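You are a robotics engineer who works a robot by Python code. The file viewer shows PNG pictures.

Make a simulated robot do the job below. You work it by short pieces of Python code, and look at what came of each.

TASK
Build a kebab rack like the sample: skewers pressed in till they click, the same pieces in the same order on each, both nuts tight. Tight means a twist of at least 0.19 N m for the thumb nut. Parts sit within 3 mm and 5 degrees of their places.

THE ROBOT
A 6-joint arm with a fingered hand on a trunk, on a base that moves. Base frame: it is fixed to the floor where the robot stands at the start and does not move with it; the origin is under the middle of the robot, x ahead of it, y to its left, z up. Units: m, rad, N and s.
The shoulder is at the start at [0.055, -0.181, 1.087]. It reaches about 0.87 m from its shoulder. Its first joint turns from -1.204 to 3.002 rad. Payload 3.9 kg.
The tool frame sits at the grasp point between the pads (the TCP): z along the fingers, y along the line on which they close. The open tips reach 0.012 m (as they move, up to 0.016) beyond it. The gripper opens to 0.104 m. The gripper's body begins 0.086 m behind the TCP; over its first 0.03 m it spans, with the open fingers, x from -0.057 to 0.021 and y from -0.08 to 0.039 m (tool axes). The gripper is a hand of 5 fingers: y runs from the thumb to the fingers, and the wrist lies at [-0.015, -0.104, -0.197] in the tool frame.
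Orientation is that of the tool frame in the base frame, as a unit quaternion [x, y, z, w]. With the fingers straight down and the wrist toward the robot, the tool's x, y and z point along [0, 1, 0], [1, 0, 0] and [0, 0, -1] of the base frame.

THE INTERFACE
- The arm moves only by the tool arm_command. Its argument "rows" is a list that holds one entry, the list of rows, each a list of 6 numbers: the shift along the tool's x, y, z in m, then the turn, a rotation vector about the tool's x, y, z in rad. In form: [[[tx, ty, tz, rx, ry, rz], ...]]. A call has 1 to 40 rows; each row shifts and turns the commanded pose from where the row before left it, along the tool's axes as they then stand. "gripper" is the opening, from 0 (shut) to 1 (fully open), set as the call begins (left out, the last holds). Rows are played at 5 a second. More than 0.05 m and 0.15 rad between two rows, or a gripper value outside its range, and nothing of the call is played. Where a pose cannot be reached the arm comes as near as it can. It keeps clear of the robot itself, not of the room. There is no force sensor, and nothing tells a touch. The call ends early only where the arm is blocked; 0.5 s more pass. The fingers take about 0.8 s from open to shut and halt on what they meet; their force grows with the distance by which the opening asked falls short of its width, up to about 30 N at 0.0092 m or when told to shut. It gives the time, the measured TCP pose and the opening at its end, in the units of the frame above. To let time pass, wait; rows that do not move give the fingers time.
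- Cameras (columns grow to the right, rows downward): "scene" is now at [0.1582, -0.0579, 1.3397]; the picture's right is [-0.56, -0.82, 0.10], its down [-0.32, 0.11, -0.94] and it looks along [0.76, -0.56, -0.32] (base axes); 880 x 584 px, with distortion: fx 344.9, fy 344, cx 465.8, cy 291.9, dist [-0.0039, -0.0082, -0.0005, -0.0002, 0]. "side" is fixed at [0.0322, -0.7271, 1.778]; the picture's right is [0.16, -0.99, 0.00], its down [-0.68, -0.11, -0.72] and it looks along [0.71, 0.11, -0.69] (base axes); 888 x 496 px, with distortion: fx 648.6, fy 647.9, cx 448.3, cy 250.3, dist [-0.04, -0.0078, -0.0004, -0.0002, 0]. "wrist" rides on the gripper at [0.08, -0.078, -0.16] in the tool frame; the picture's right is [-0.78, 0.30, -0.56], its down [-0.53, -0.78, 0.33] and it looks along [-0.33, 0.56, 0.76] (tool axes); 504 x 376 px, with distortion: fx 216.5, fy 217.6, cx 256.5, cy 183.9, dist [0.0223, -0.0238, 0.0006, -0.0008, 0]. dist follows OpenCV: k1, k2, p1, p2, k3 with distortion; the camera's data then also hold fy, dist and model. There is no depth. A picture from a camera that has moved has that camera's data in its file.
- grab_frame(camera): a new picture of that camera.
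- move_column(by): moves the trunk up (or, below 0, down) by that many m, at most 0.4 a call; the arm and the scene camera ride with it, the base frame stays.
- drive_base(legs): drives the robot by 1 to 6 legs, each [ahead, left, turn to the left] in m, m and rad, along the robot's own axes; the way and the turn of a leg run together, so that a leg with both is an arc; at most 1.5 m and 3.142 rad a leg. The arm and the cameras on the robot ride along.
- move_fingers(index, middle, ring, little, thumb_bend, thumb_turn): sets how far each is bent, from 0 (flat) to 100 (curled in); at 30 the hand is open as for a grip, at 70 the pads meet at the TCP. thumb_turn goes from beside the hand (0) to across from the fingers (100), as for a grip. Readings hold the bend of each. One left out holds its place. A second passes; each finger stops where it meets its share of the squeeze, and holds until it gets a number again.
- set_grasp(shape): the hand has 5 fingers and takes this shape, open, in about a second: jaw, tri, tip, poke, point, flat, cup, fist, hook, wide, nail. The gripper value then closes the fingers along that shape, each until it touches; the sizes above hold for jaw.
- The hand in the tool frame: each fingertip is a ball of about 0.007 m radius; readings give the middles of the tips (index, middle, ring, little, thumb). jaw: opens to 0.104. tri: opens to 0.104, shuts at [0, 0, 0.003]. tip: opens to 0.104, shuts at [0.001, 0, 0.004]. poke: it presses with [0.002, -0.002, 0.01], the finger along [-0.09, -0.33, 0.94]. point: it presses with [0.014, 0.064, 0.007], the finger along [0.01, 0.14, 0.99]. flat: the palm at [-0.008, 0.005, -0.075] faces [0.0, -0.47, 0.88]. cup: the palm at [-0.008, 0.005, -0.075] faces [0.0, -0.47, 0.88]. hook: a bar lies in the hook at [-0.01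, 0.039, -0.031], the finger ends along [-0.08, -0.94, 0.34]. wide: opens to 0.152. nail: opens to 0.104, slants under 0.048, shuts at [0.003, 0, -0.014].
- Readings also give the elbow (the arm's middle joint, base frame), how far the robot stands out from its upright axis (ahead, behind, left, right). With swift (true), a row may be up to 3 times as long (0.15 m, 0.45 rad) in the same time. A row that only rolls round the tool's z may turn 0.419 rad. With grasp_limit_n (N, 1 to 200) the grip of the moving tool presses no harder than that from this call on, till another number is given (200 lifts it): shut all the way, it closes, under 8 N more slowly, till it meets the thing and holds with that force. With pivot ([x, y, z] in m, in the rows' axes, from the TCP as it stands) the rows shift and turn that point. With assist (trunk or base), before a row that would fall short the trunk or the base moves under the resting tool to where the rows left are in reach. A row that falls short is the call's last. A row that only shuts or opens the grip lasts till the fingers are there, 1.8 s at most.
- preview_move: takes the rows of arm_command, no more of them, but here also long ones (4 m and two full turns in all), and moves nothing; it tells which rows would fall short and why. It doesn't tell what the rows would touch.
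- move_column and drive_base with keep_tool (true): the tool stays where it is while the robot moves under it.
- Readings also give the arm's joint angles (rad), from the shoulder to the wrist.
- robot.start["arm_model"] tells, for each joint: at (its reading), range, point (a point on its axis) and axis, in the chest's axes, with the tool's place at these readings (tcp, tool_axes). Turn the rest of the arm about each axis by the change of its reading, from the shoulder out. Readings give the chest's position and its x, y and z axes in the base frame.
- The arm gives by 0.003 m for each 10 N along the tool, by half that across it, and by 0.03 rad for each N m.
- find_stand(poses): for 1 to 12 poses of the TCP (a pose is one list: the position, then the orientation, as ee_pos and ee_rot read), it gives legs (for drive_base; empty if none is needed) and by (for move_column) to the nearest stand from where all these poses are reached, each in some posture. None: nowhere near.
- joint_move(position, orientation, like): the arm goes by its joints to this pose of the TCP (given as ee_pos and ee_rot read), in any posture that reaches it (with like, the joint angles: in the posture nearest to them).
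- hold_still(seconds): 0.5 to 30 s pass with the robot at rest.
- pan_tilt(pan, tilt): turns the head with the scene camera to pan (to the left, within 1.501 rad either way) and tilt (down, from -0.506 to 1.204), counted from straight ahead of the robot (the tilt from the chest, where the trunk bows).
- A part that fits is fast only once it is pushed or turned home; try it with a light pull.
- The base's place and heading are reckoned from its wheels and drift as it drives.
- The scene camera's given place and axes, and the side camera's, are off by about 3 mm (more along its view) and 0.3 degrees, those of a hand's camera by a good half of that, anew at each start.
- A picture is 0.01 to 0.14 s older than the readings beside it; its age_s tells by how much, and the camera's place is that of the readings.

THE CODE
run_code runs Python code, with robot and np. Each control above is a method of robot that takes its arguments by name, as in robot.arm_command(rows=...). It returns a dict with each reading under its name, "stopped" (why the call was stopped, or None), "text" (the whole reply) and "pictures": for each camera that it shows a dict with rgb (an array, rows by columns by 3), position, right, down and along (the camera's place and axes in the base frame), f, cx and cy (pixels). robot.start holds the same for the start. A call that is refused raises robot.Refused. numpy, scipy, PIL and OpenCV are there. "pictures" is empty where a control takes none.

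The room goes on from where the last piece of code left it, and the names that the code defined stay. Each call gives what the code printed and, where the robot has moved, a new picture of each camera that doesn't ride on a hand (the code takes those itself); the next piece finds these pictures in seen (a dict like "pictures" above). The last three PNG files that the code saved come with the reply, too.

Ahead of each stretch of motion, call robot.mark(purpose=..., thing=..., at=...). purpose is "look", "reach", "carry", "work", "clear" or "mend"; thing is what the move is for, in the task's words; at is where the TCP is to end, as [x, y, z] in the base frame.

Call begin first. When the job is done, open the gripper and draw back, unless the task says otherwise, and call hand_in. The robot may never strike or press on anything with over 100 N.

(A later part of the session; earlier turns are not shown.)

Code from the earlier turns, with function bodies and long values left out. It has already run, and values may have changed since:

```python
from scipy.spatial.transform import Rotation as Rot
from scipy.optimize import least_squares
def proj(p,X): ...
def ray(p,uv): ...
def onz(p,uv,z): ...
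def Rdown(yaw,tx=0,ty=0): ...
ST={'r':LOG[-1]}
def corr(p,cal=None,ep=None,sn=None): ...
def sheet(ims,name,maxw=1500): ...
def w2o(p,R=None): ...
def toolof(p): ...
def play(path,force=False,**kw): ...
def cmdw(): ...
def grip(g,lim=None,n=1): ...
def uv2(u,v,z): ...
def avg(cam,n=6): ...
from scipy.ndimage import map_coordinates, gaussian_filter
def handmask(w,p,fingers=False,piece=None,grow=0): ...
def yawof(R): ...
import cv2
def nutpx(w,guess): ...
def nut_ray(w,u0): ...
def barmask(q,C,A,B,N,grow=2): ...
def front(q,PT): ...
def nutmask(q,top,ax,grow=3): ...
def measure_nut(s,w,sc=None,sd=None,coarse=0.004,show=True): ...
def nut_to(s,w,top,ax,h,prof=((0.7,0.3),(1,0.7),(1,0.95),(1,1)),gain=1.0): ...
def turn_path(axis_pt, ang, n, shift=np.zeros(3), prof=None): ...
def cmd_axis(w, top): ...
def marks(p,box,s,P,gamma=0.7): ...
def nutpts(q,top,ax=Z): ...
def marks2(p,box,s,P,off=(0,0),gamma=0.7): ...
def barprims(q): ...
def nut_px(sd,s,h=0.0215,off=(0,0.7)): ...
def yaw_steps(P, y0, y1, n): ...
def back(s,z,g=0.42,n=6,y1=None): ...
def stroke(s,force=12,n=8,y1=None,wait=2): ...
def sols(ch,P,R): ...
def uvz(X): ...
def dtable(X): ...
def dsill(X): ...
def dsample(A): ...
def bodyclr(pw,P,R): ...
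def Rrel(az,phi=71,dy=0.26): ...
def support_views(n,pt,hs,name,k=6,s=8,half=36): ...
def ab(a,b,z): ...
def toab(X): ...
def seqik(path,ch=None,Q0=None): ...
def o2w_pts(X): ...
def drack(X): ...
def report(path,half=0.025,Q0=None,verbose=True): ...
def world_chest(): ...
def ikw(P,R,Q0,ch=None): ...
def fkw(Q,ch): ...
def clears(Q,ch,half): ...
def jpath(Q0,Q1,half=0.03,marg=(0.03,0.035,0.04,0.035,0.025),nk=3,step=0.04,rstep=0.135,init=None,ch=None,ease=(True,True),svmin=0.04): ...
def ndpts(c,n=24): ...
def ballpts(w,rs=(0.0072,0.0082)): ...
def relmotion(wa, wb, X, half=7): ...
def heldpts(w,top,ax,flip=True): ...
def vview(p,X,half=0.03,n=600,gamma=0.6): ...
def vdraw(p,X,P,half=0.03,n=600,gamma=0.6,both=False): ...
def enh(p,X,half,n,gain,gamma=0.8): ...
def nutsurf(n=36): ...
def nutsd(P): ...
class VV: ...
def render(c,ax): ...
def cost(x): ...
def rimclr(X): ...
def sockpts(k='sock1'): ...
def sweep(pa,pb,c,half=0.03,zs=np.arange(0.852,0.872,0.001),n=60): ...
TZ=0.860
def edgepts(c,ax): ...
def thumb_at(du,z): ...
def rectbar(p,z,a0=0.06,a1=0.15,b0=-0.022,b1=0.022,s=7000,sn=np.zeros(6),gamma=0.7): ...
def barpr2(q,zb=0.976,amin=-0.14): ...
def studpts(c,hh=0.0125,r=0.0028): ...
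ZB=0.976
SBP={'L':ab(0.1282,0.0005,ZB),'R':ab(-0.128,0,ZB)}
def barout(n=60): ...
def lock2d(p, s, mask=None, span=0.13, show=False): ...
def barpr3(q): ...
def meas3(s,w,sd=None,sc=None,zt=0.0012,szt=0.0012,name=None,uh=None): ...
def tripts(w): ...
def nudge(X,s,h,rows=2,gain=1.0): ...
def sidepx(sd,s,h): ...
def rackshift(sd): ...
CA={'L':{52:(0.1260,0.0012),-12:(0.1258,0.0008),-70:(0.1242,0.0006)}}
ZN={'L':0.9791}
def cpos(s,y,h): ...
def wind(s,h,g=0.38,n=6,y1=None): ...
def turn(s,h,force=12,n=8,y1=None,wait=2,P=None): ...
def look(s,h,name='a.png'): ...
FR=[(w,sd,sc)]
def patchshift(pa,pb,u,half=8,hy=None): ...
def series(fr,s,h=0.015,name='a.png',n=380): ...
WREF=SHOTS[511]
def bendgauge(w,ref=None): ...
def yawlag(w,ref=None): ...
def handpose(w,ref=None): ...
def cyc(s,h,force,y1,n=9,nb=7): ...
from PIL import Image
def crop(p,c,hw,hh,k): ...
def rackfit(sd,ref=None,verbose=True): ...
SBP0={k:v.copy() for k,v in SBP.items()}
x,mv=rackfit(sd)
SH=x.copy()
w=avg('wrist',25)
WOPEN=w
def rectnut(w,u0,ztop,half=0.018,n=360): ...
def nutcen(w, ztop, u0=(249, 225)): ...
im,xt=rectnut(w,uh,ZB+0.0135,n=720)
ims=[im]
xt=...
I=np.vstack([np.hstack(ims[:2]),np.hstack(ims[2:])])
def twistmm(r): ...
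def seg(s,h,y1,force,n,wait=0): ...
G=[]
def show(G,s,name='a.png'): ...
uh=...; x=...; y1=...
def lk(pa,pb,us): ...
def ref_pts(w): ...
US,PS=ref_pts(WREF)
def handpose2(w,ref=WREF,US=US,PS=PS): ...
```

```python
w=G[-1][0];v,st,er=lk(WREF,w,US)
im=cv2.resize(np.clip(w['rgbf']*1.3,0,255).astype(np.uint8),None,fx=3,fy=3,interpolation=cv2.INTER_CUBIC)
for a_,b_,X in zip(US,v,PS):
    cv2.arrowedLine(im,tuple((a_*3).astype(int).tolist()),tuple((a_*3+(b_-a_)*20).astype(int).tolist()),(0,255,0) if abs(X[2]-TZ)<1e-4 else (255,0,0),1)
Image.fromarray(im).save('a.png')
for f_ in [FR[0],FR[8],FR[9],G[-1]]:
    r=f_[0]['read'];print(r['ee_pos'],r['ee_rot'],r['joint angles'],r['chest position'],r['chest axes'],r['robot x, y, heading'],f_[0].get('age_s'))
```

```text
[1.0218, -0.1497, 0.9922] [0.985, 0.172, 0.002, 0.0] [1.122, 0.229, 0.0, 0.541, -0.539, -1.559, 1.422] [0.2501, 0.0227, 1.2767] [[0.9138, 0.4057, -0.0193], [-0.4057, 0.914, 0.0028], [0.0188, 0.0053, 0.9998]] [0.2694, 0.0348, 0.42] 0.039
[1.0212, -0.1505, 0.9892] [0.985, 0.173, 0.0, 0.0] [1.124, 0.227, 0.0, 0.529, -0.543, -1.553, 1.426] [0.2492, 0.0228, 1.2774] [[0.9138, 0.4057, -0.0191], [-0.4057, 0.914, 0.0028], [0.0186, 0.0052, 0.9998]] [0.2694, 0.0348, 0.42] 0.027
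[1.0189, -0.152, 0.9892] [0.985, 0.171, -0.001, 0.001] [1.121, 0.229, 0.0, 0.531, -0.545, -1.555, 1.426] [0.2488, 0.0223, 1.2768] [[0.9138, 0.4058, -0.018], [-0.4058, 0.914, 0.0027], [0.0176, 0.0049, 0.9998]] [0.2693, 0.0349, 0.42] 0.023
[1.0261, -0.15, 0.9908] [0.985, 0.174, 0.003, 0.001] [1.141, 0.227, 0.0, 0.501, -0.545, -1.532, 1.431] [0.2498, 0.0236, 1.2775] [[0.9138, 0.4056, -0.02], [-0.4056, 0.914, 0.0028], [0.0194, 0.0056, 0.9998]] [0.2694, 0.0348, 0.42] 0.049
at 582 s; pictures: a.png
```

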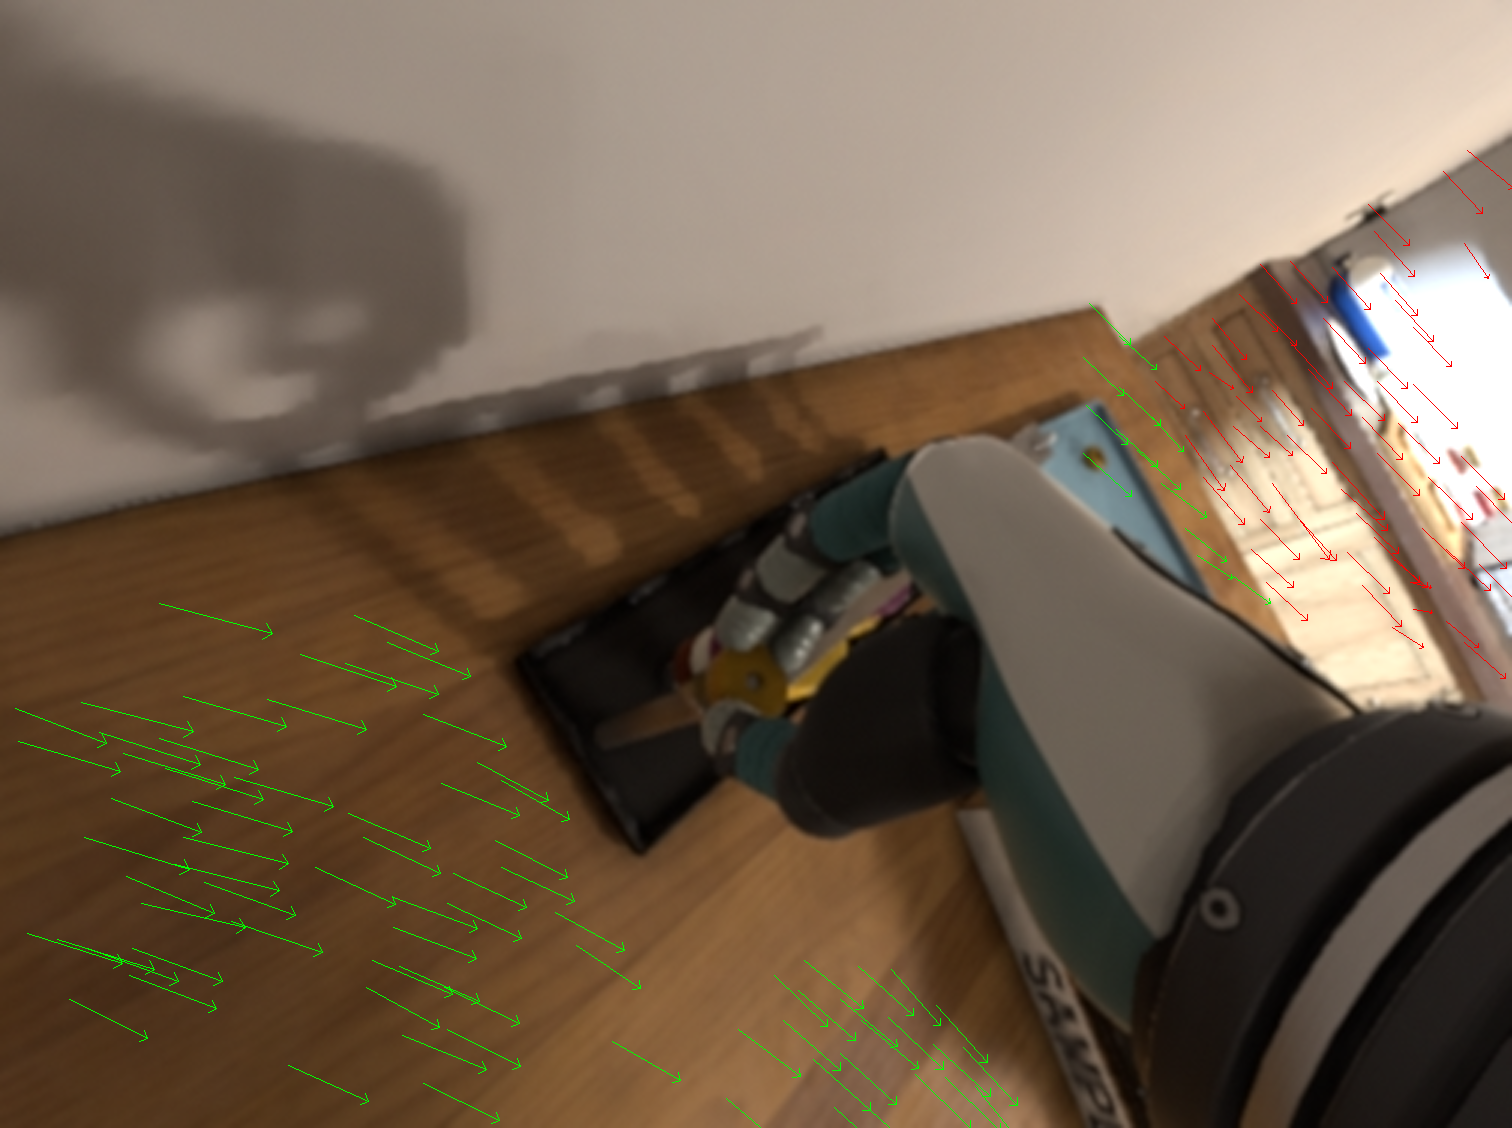

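```python
CA['L']={52:(0.1266,0.0018),-70:(0.1270,0.0018)}
def stroke3(s,h,force,ys=(45,8,-31,-70),tw_lim=5):
    global G
    wind(s,h,n=7,y1=ys[0]);n0=len(G)
    for i,y1 in enumerate(ys[1:]):
        x,tw,uh=seg(s,h,y1,force,3,3 if i==0 else 0)
        if np.abs(x[:2]-SH[:2]).max()>0.0008 or abs(x[2]-SH[2])>0.006 or abs(tw)>tw_lim: print('halt');show(G[n0:],s);return False
    show(G[n0:],s);return True
ok=stroke3('L',0.0140,20)
if ok: print(*handpose2(G[-1][0]))
```

```text
t=583.7 rows=8 {'err': 0.0, 'sv': 0.035, 'clr': 0.04, 'lim': 0.45, 'dq': 0.35} world [ 1.0233 -0.1514  0.9923] err mm [-1.   1.7 -0.8] mrad [-4. -0. -1.] w 0.0402
t=586.4 rows=6 {'err': 0.0, 'sv': 0.047, 'clr': 0.037, 'lim': 0.59, 'dq': 0.35} world [ 1.0238 -0.1511  0.9922] err mm [-0.5  1.9 -0.9] mrad [ 3. -3. -2.] w 0.0174
   yaw 8 twist -1.2 [[0.0092, 0.0141, 0.0047], [-0.009, 0.0163, 0.0038], [0.0013, -0.0163, 0.0022]] nut px [250. 226.] rack [1.   0.56] -0.12
t=587.4 rows=3 {'err': 0.0, 'sv': 0.08, 'clr': 0.042, 'lim': 0.57, 'dq': 0.3} world [ 1.0238 -0.1493  0.9917] err mm [-0.5  3.6 -1.4] mrad [-2. -1.  0.] w 0.0162
   yaw -31 twist -0.6 [[0.0092, 0.0141, 0.0047], [-0.0079, 0.0166, 0.0036], [0.0012, -0.0151, 0.0024]] nut px [248.9 226.4] rack [0.97 0.6 ] -0.16
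t=588.3 rows=3 {'err': 0.0, 'sv': 0.037, 'clr': 0.092, 'lim': 0.47, 'dq': 0.32} world [ 1.0245 -0.151   0.9957] err mm [0.2 1.8 2.6] mrad [-5. -7.  2.] w 0.014
   yaw -70 twist -0.5 [[0.0079, 0.0106, 0.0032], [-0.008, 0.0149, 0.0041], [0.0005, -0.0105, 0.0008]] nut px [254.7 239.2] rack [0.99 0.57] -0.16
[ 2.7  0.7 -3.4 -6.6  1.5 -8.5] 0.1
at 588 s; pictures: scene, side, a.png
```

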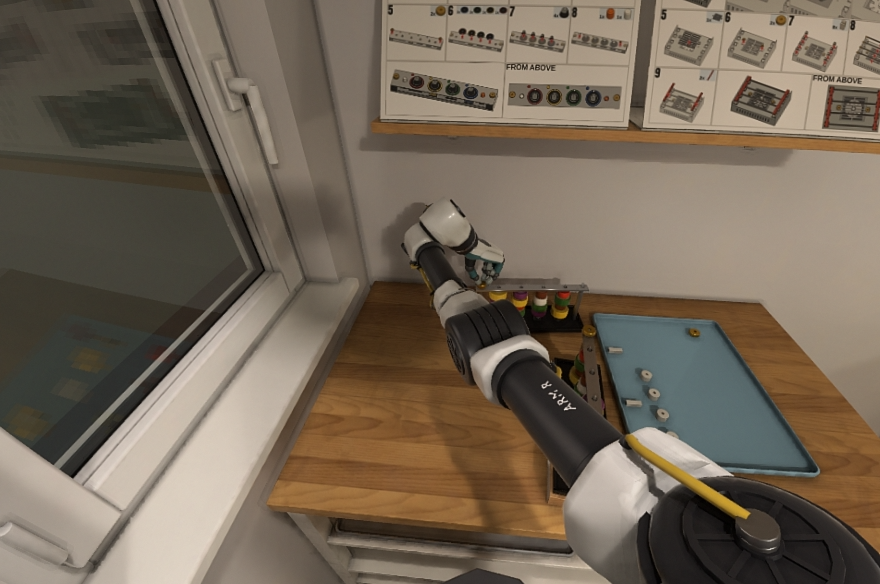

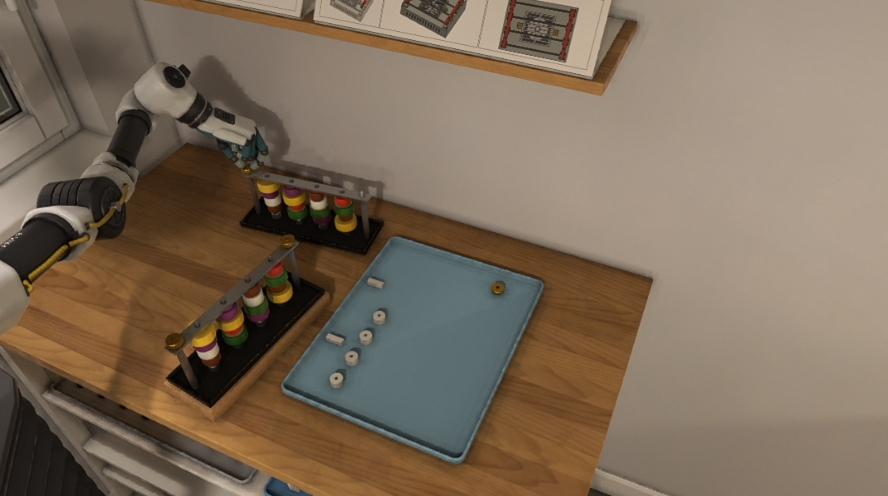

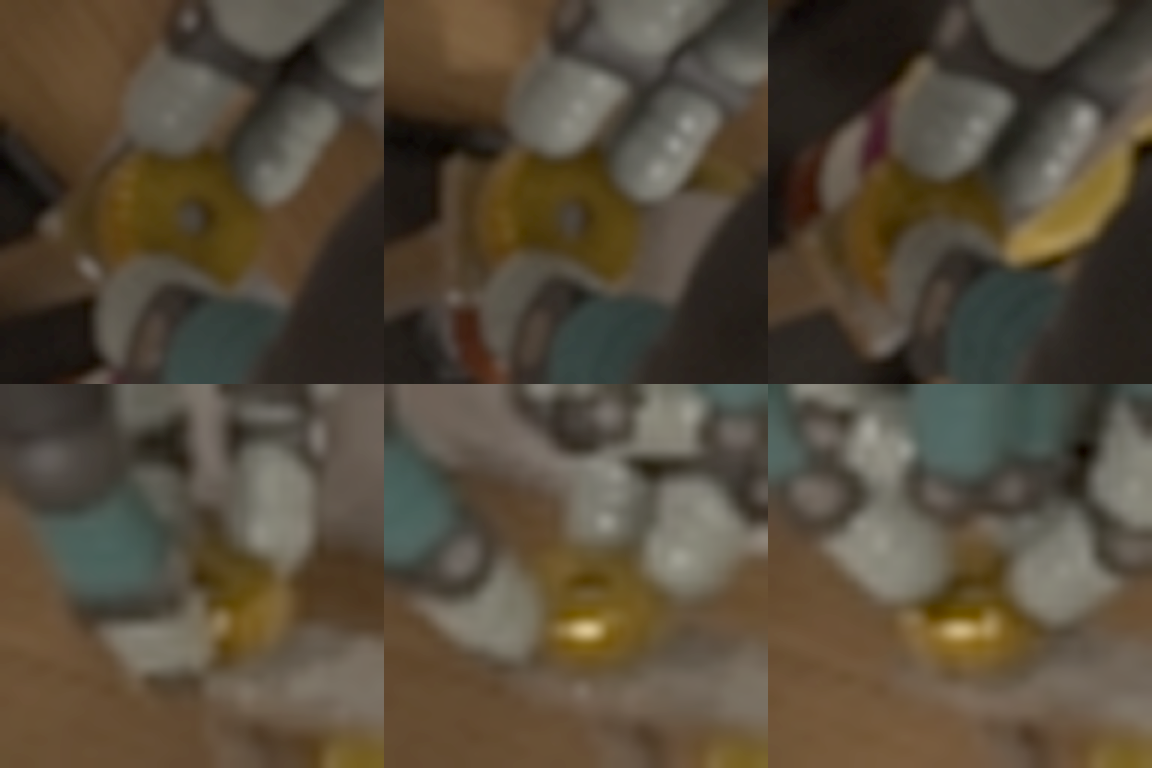

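```python
print(WOPEN['read']['fingertips'])
robot.mark(purpose='work',thing='thumb nut',at=[round(float(a_),4) for a_ in ST['cmd'][0]])
wA=G[-1][0];r=grip(0.38);wB=avg('wrist',6);sdB=avg('side',10)
print(handpose2(wA),handpose2(wB),wB['read']['ee_pos'],wB['read']['ee_rot'],wA['read']['ee_rot'])
def wind2(s,h0,h1,y1,n=6,g=0.38,ylow=-25,first=0):
    cp,cR=cmdw();y0=yawof(cR);ys=yaw_steps(cpos(s,y1,h1),y0,y1,n)
    path=[w2o(cp,cR)]*first+[w2o(cpos(s,y_,np.interp(y_,[ylow,y1],[h0,h1])),Rdown(y_)) for y_ in ys]
    robot.mark(purpose='work',thing='thumb nut',at=[round(float(a_),4) for a_ in path[-1][0]]);return play(path,gripper=g)
wind2('L',0.0145,0.0100,28)
w=avg('wrist',8);sd=avg('side',10);sc=avg('scene',6);uh=nutcen(w,0);im,xt=rectnut(w,uh,ZB+0.013);print(uh,'nut in tool',(xt*1e3).round(1),w['read']['fingertips'])
X=SBP['L']+[0,0,0.013]
sheet([vview(w,X,0.035,640)[0],vdraw(sd,X,np.array([X]),0.035,640),vdraw(sc,X,np.vstack([barout(),X]),0.035,640,0.6),vview(wB,X,0.035,640)[0],vdraw(sdB,X,np.array([X]),0.035,640)],'a.png',1950)
```

```text
[[0.0088, 0.0267, 0.0034], [-0.0089, 0.0267, 0.0042], [-0.025, -0.0069, -0.0549], [-0.0366, -0.0081, -0.0619], [0.0005, -0.0276, 0.0028]]
t 589.5 w 0.0387 [54.0, 55.0, 95.0, 96.0, 55.0, 100.0] [[0.0077, 0.0267, 0.0035], [-0.0071, 0.0268, 0.0039], [-0.0252, -0.0072, -0.0548], [-0.0358, -0.009, -0.0619], [0.0, -0.0277, 0.0028]]
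(array([ 2.7,  0.7, -3.4, -6.6,  1.5, -8.5]), 0.1) (array([ 1.3, -0.5,  0.5, -4.2, -3.9, -3.2]), 0.08) [1.0237, -0.1495, 0.9916] [0.985, 0.175, 0.001, 0.003] [0.985, 0.175, 0.003, 0.003]
t=591.3 rows=6 {'err': 0.0, 'sv': 0.055, 'clr': 0.038, 'lim': 0.48, 'dq': 0.34} world [ 1.0238 -0.1515  0.9876] err mm [-0.5  1.6 -1.5] mrad [ 1. -3.  1.] w 0.0387
[252.2318 224.9211] nut in tool [-0.1 -0.3 -0.8] [[0.0077, 0.0267, 0.0035], [-0.0098, 0.0269, 0.0041], [-0.0252, -0.0072, -0.0548], [-0.0357, -0.0089, -0.0624], [0.0, -0.0277, 0.0028]]
at 591 s; pictures: scene, side, a.png
```

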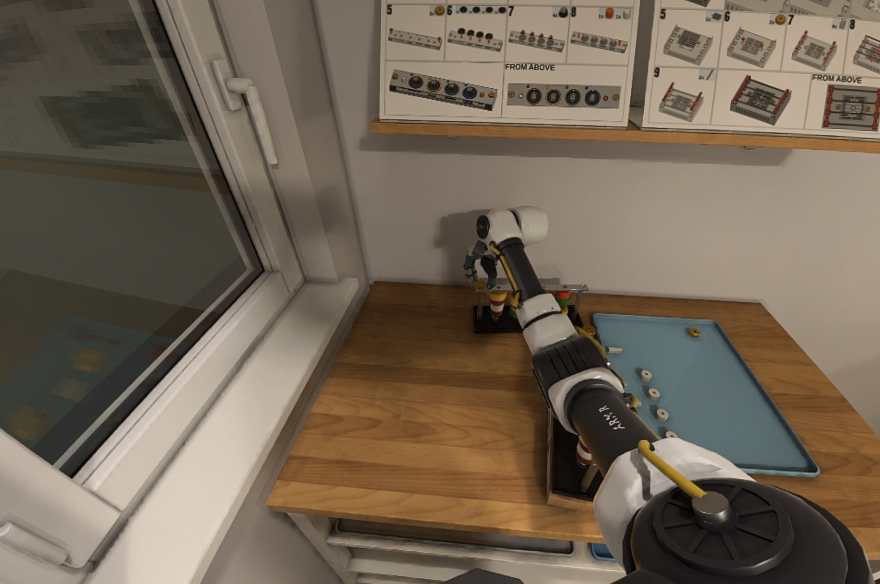

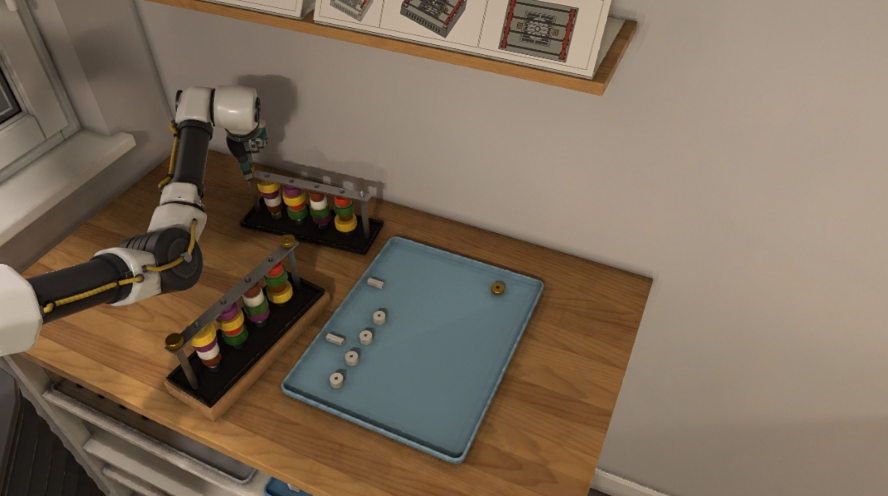

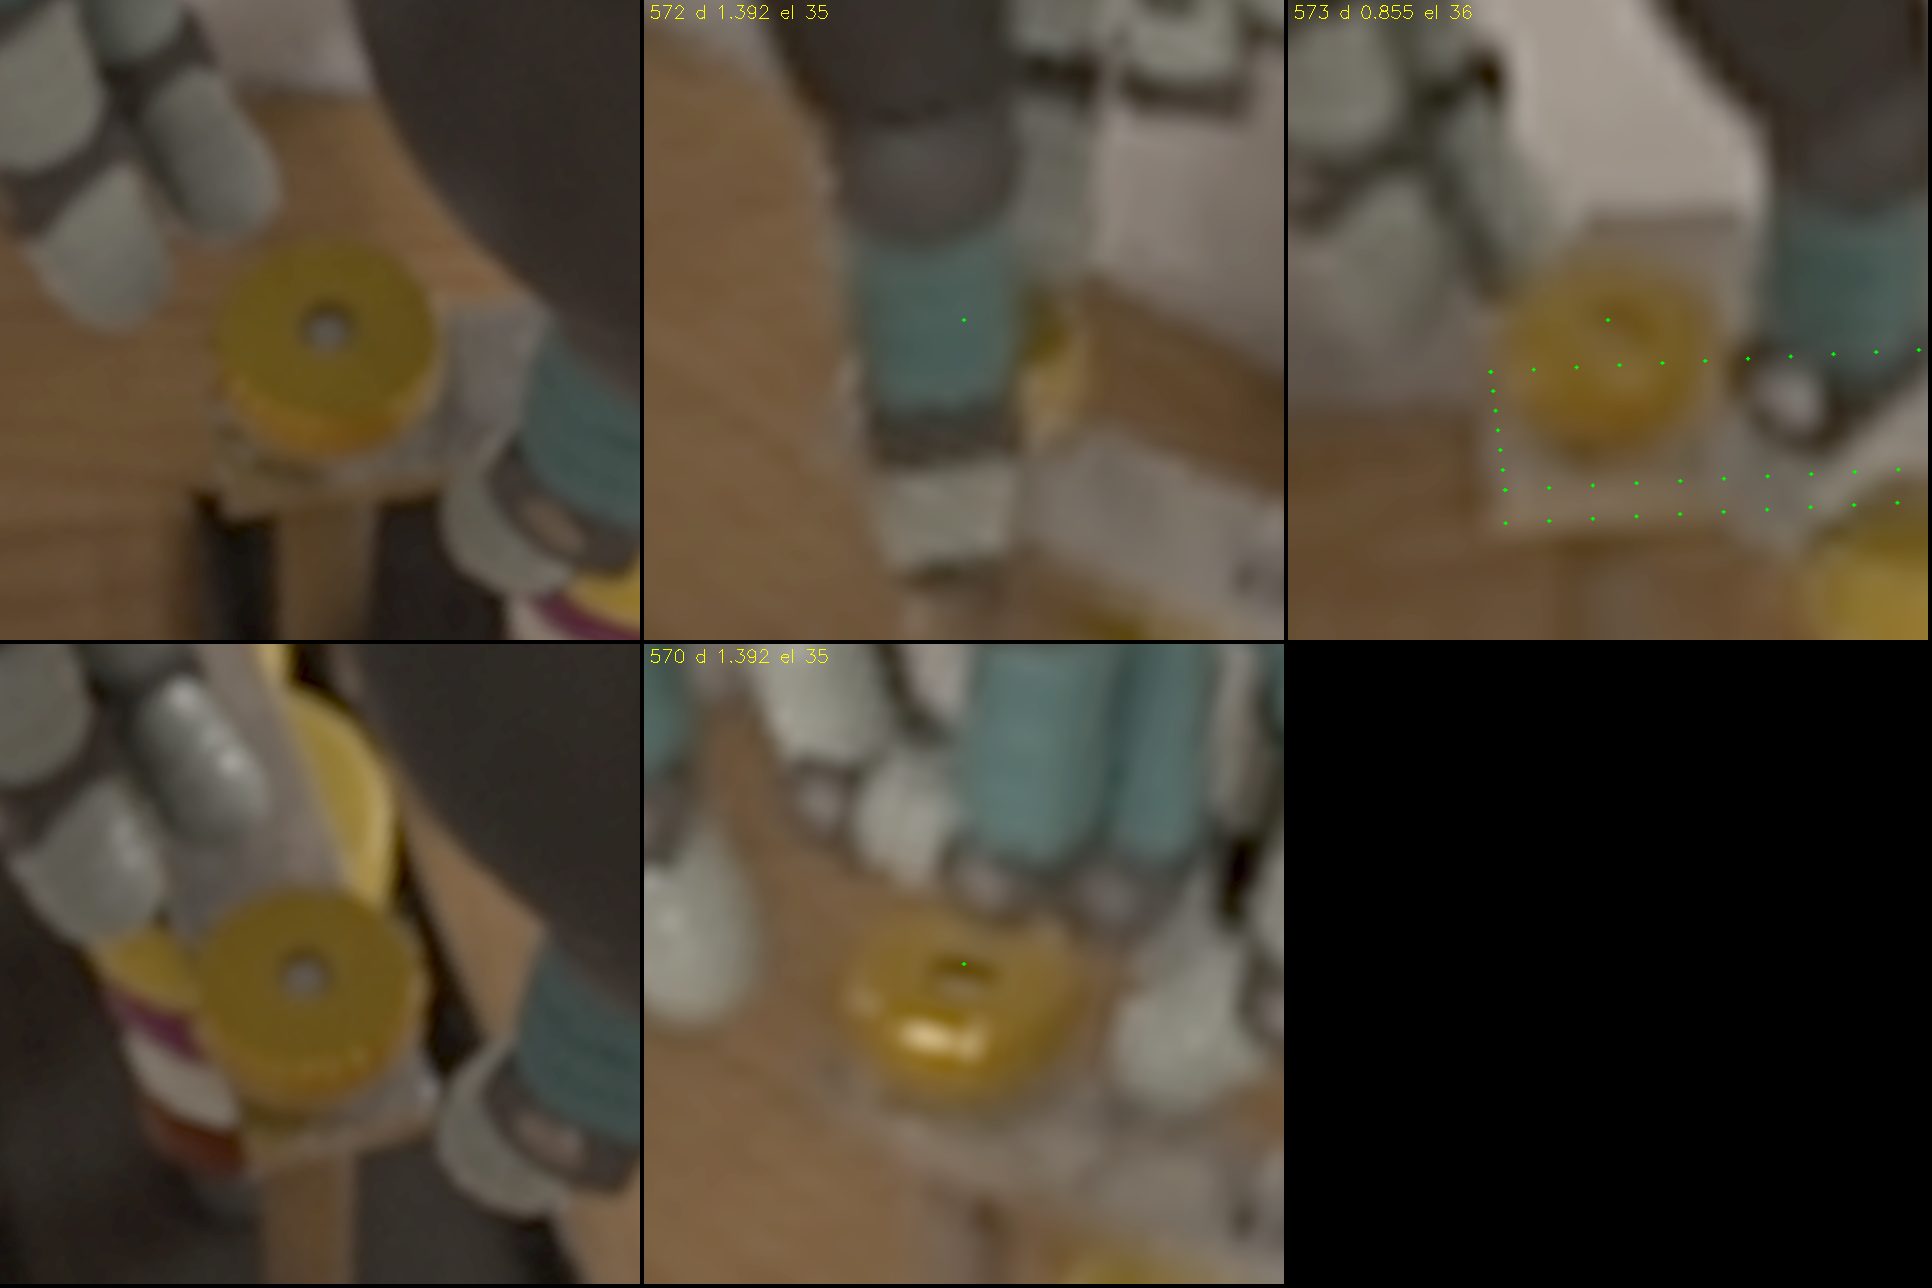

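```python
n0=len(G);x,tw,uh=seg('L',0.0100,4,25,2,3)
show(G[n0:],'L')
```

```text
t=593.8 rows=5 {'err': 0.0, 'sv': 0.066, 'clr': 0.037, 'lim': 0.66, 'dq': 0.25} world [ 1.0239 -0.1508  0.9864] err mm [-0.4  2.2 -2.7] mrad [-3. -6. -1.] w 0.0154
   yaw 4 twist 0.1 [[0.009, 0.0138, 0.0034], [-0.0092, 0.0168, 0.0032], [-0.0002, -0.0147, 0.002]] nut px [252.8 224.5] rack [1.01 0.55] -0.13
at 594 s; pictures: scene, side, a.png
```

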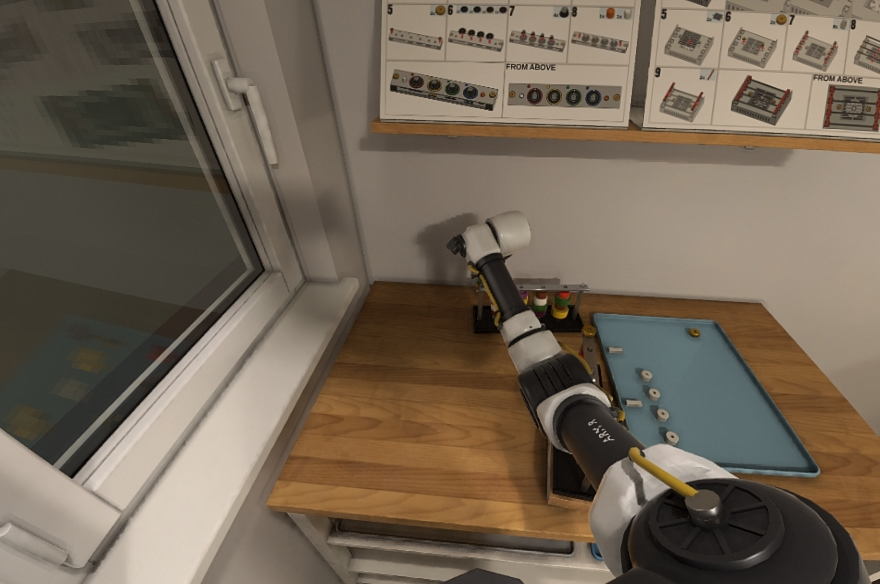

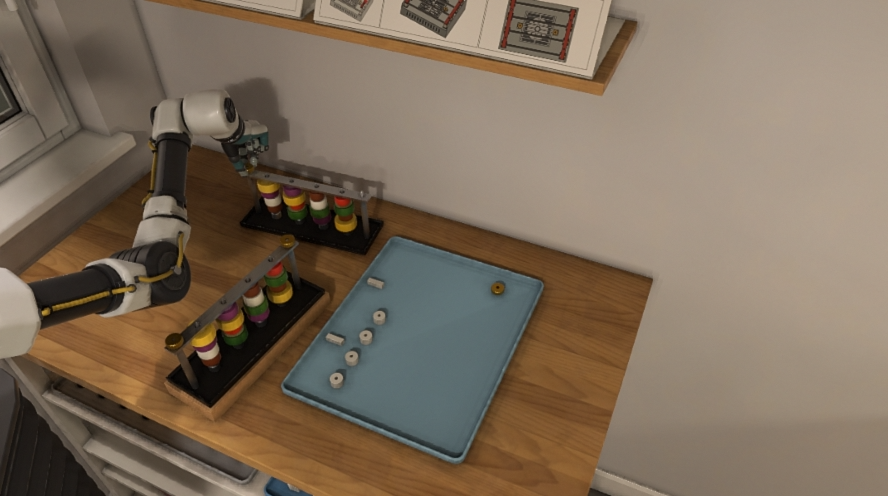

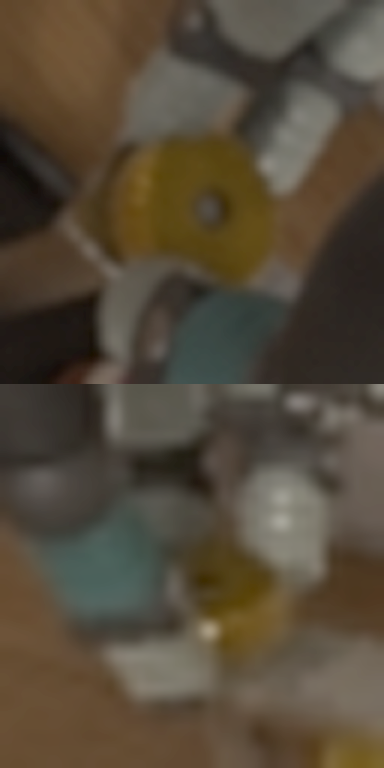

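```python
x,tw,uh=seg('L',0.0103,-32,25,3,0)
show(G[n0:],'L')
```

```text
t=594.9 rows=3 {'err': 0.0, 'sv': 0.08, 'clr': 0.043, 'lim': 0.57, 'dq': 0.27} world [ 1.0252 -0.1495  0.9859] err mm [ 0.9  3.4 -3.5] mrad [-1. -7. -3.] w 0.0153
   yaw -32 twist 0.1 [[0.009, 0.0138, 0.0034], [-0.0092, 0.0168, 0.0032], [-0.0002, -0.0147, 0.002]] nut px [252.3 224.3] rack [0.98 0.57] -0.17
at 595 s; pictures: scene, side, a.png
```

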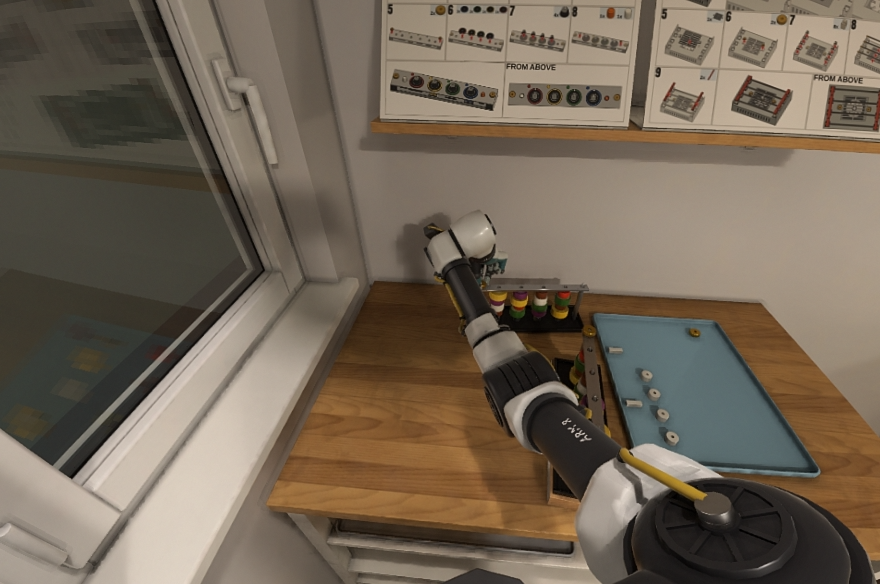

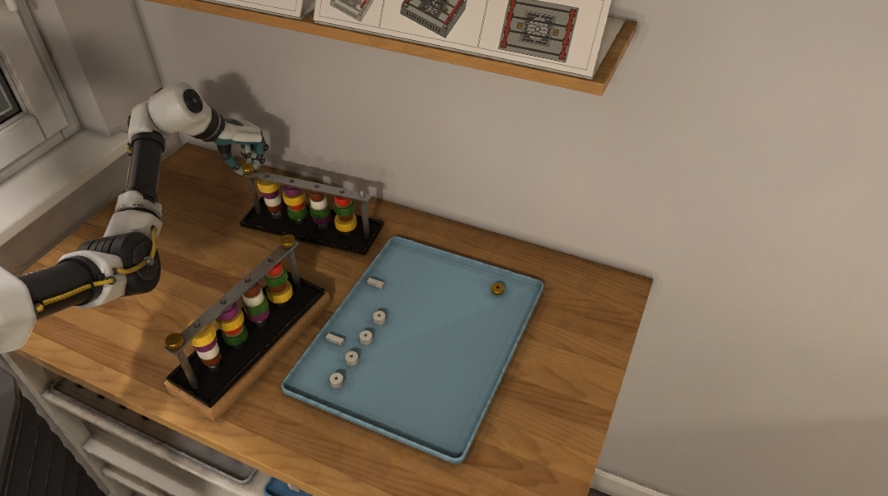

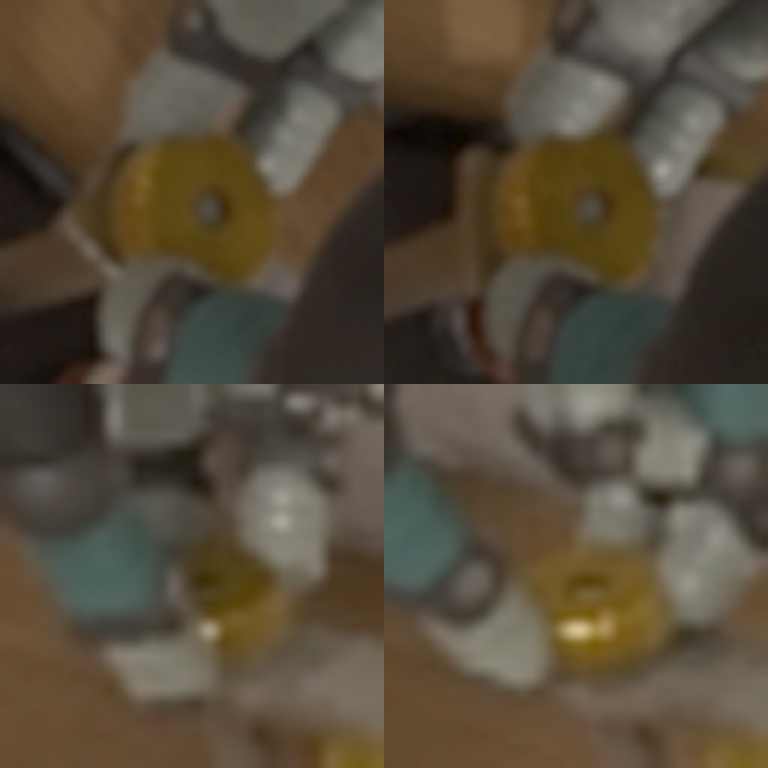

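```python
def full(s,h,force,y0,y1,nb=5,nf=8,wait=2):
    cp,cR=cmdw();wind2(s,h,h,y0,n=nb,first=1)
    return seg(s,h,y1,force,nf,wait)
n0=len(G)-1
x,tw,uh=full('L',0.0125,15,42,-70,nb=5)
print(*handpose2(G[-1][0]));show(G[n0:],'L')
```

```text
Traceback (most recent call last):
  File "code343", line 6, in <module>
    x,tw,uh=full('L',0.0125,15,42,-70,nb=5)
            ~~~~^^^^^^^^^^^^^^^^^^^^^^^^^^^
  File "code343", line 3, in full
    cp,cR=cmdw();wind2(s,h,h,y0,n=nb,first=1)
                 ~~~~~^^^^^^^^^^^^^^^^^^^^^^^
  File "code340", line 9, in wind2
    robot.mark(purpose='work',thing='thumb nut',at=[round(float(a_),4) for a_ in path[-1][0]]);return play(path,gripper=g)
                                                                                                      ~~~~^^^^^^^^^^^^^^^^
  File "code26", line 41, in play
    r=upd(robot.arm_command(rows=[rows],**kw));ST['cmd']=(p,R)
          ~~~~~~~~~~~~~~~~~^^^^^^^^^^^^^^^^^^
Refused: row 2 steps farther than a row can; nothing moved
at 595 s; pictures: scene, side
```

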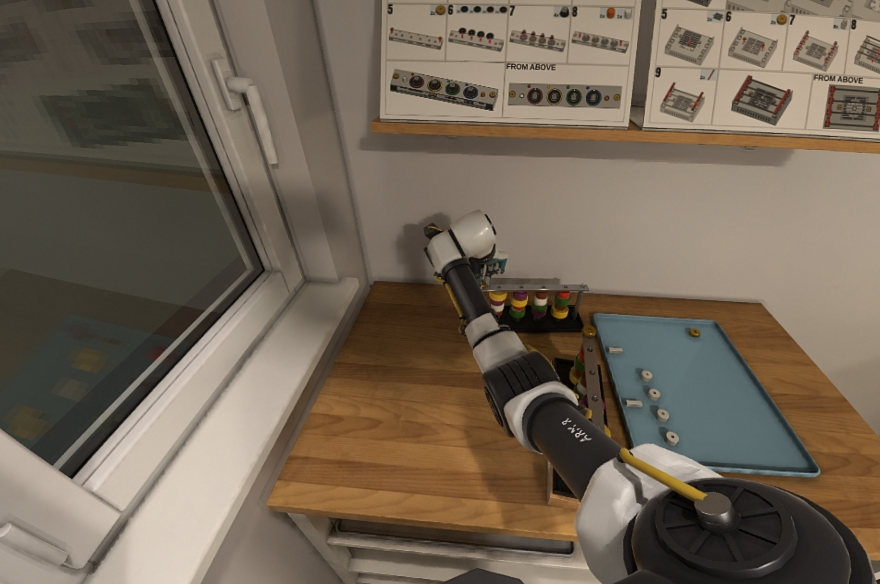

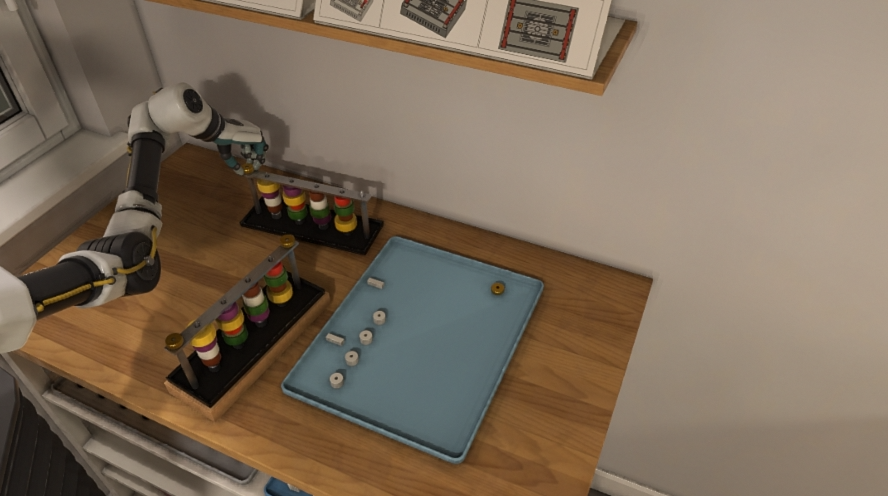

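```python
def full(s,h,force,y0,y1,nb=5,nf=8,wait=2):
    cp,cR=cmdw();yc=yawof(cR);ys=yaw_steps(cp,yc,y0,nb);hc=cp[2]-ZN[s]
    hs=[hc+np.clip(h-hc,-0.0009*(i+1),0.0009*(i+1)) for i in range(nb)]
    path=[w2o(cp,cR)]+[w2o(cpos(s,y_,h_),Rdown(y_)) for y_,h_ in zip(ys,hs)]
    robot.mark(purpose='work',thing='thumb nut',at=[round(float(a_),4) for a_ in path[-1][0]]);play(path,gripper=0.38)
    return seg(s,h,y1,force,nf,wait)
x,tw,uh=full('L',0.0125,15,42,-70,nb=5)
print(*handpose2(G[-1][0]));show(G[n0:],'L')
```

```text
t=597.5 rows=6 {'err': 0.0, 'sv': 0.052, 'clr': 0.038, 'lim': 0.57, 'dq': 0.33} world [ 1.0235 -0.1503  0.9893] err mm [-0.8  2.8 -2.3] mrad [-2. -4.  1.] w 0.0402
t=601.4 rows=10 {'err': 0.0, 'sv': 0.036, 'clr': 0.037, 'lim': 0.45, 'dq': 0.29} world [ 1.0276 -0.1511  0.9912] err mm [ 3.3  1.7 -0.4] mrad [ -2. -11.  -0.] w 0.0176
   yaw -70 twist -1.8 [[0.009, 0.0132, 0.0042], [-0.0095, 0.015, 0.0035], [0.0015, -0.0165, 0.0016]] nut px [251.5 227.6] rack [1.02 0.01] 0.07
[ 4.1  0.1  2.6 -3.5  3.5 -1.8] 0.1
at 601 s; pictures: scene, side, a.png
```

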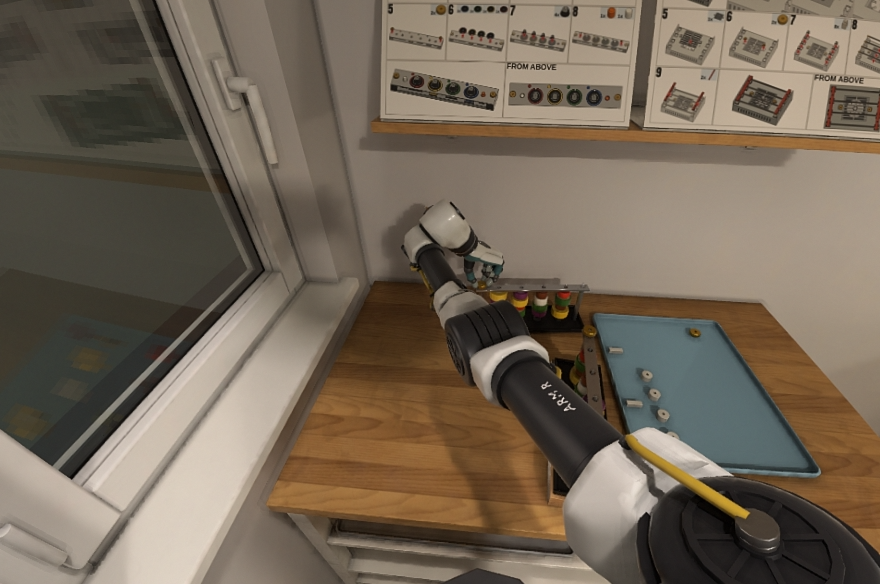

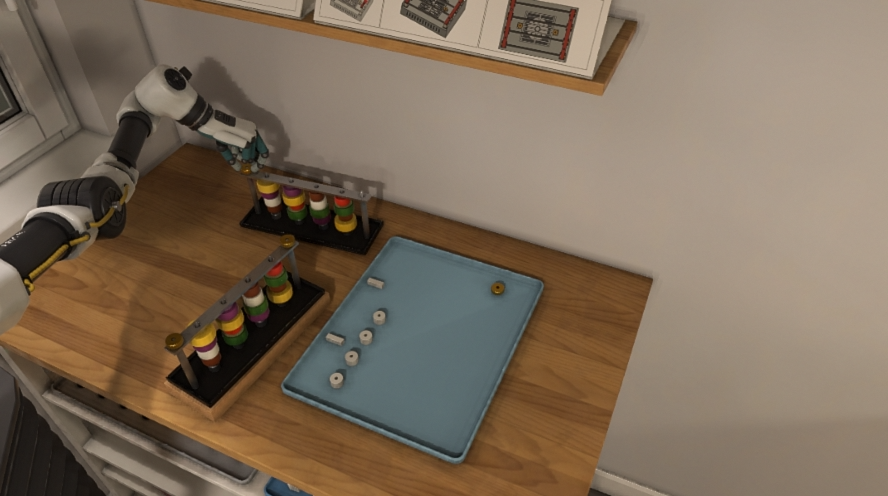

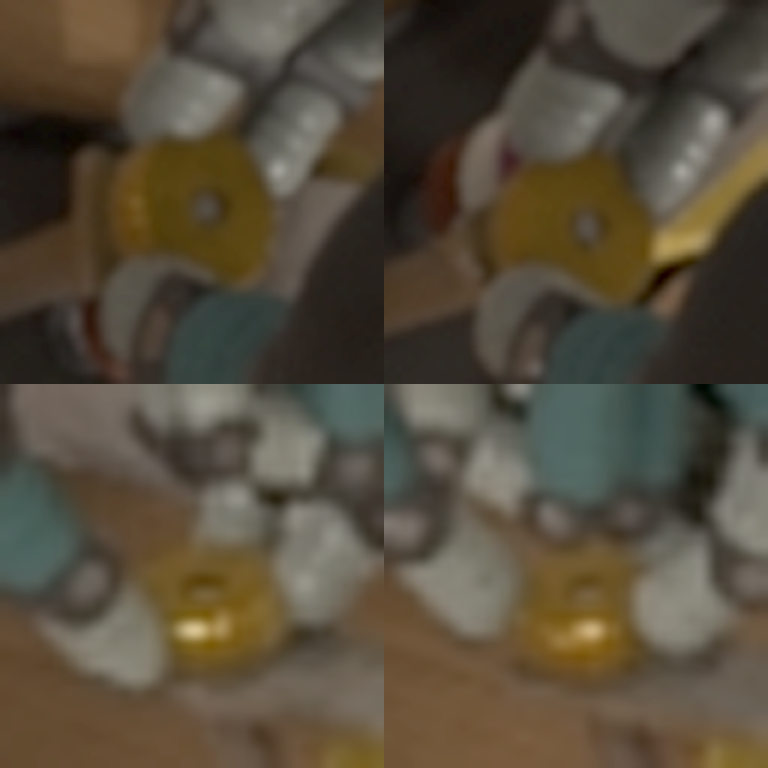

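```python
SH=x.copy()
for s in 'LR': SBP[s]=mv(SH,SBP0[s][None])[0]
CA['L']={52:(0.1266,0.0005),-70:(0.1268,0.0003)}
WL=G[-2][0];SL=G[-2][1]
def low(s,h0,h1,force,y0,y1,nb=7,nf=5,wait=3,ylow=-30):
    cp,cR=cmdw();yc=yawof(cR);ys=yaw_steps(cp,yc,y0,nb);hc=cp[2]-ZN[s];hs=[]
    for y_ in ys: hc+=np.clip((h0 if y_<ylow else h1)-hc,-0.0009,0.0009);hs.append(hc)
    path=[w2o(cp,cR)]*2+[w2o(cpos(s,y_,h_),Rdown(y_)) for y_,h_ in zip(ys,hs)]
    robot.mark(purpose='work',thing='thumb nut',at=[round(float(a_),4) for a_ in path[-1][0]]);play(path,gripper=0.38)
    return seg(s,h1,y1,force,nf,wait)
n0=len(G)-2
x,tw,uh=low('L',0.0125,0.0105,25,36,-32)
def ref_pts2(w,poly=None):
    q=corr(w);L=np.log(w['rgbf'].mean(2)+8).astype(np.float32);M=(~(handmask(w,w,True,grow=14)>0)).astype(np.uint8)
    us=cv2.goodFeaturesToTrack(cv2.GaussianBlur(L,(0,0),0.8),400,0.0001,9,mask=M,blockSize=7)[:,0];U=[];P=[]
    for u_ in us:
        o,d=ray(q,u_)
        if d[2]>-0.2*np.linalg.norm(d): continue
        X=onz(q,u_,TZ);a_,b_,_=toab(X);uu=uv2(X)[0] if False else None
        if b_<-0.075 or (a_>0.2 and b_<0.04): U.append(u_);P.append(X)
    return np.array(U),np.array(P)
show(G[n0:],'L')
Image.fromarray(np.hstack([cv2.resize(np.clip(p['rgbf']*1.3,0,255).astype(np.uint8),None,fx=2,fy=2,interpolation=cv2.INTER_CUBIC) for p in(WL,G[-1][0])])).save('b.png')
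```

```text
t=604.6 rows=9 {'err': 0.0, 'sv': 0.036, 'clr': 0.035, 'lim': 0.45, 'dq': 0.31} world [ 1.0222 -0.1499  0.988 ] err mm [-0.8  3.  -1.6] mrad [-1. -2.  2.] w 0.0398
t=607.7 rows=8 {'err': 0.0, 'sv': 0.059, 'clr': 0.035, 'lim': 0.57, 'dq': 0.29} world [ 1.0234 -0.1491  0.9865] err mm [ 0.5  3.7 -3.1] mrad [-3. -4. -3.] w 0.0163
   yaw -32 twist 0.4 [[0.0088, 0.0153, 0.0042], [-0.0087, 0.0159, 0.004], [-0.0003, -0.0154, 0.0007]] nut px [251.8 224.8] rack [ 1.   -0.01] 0.05
at 608 s; pictures: scene, side, a.png
```

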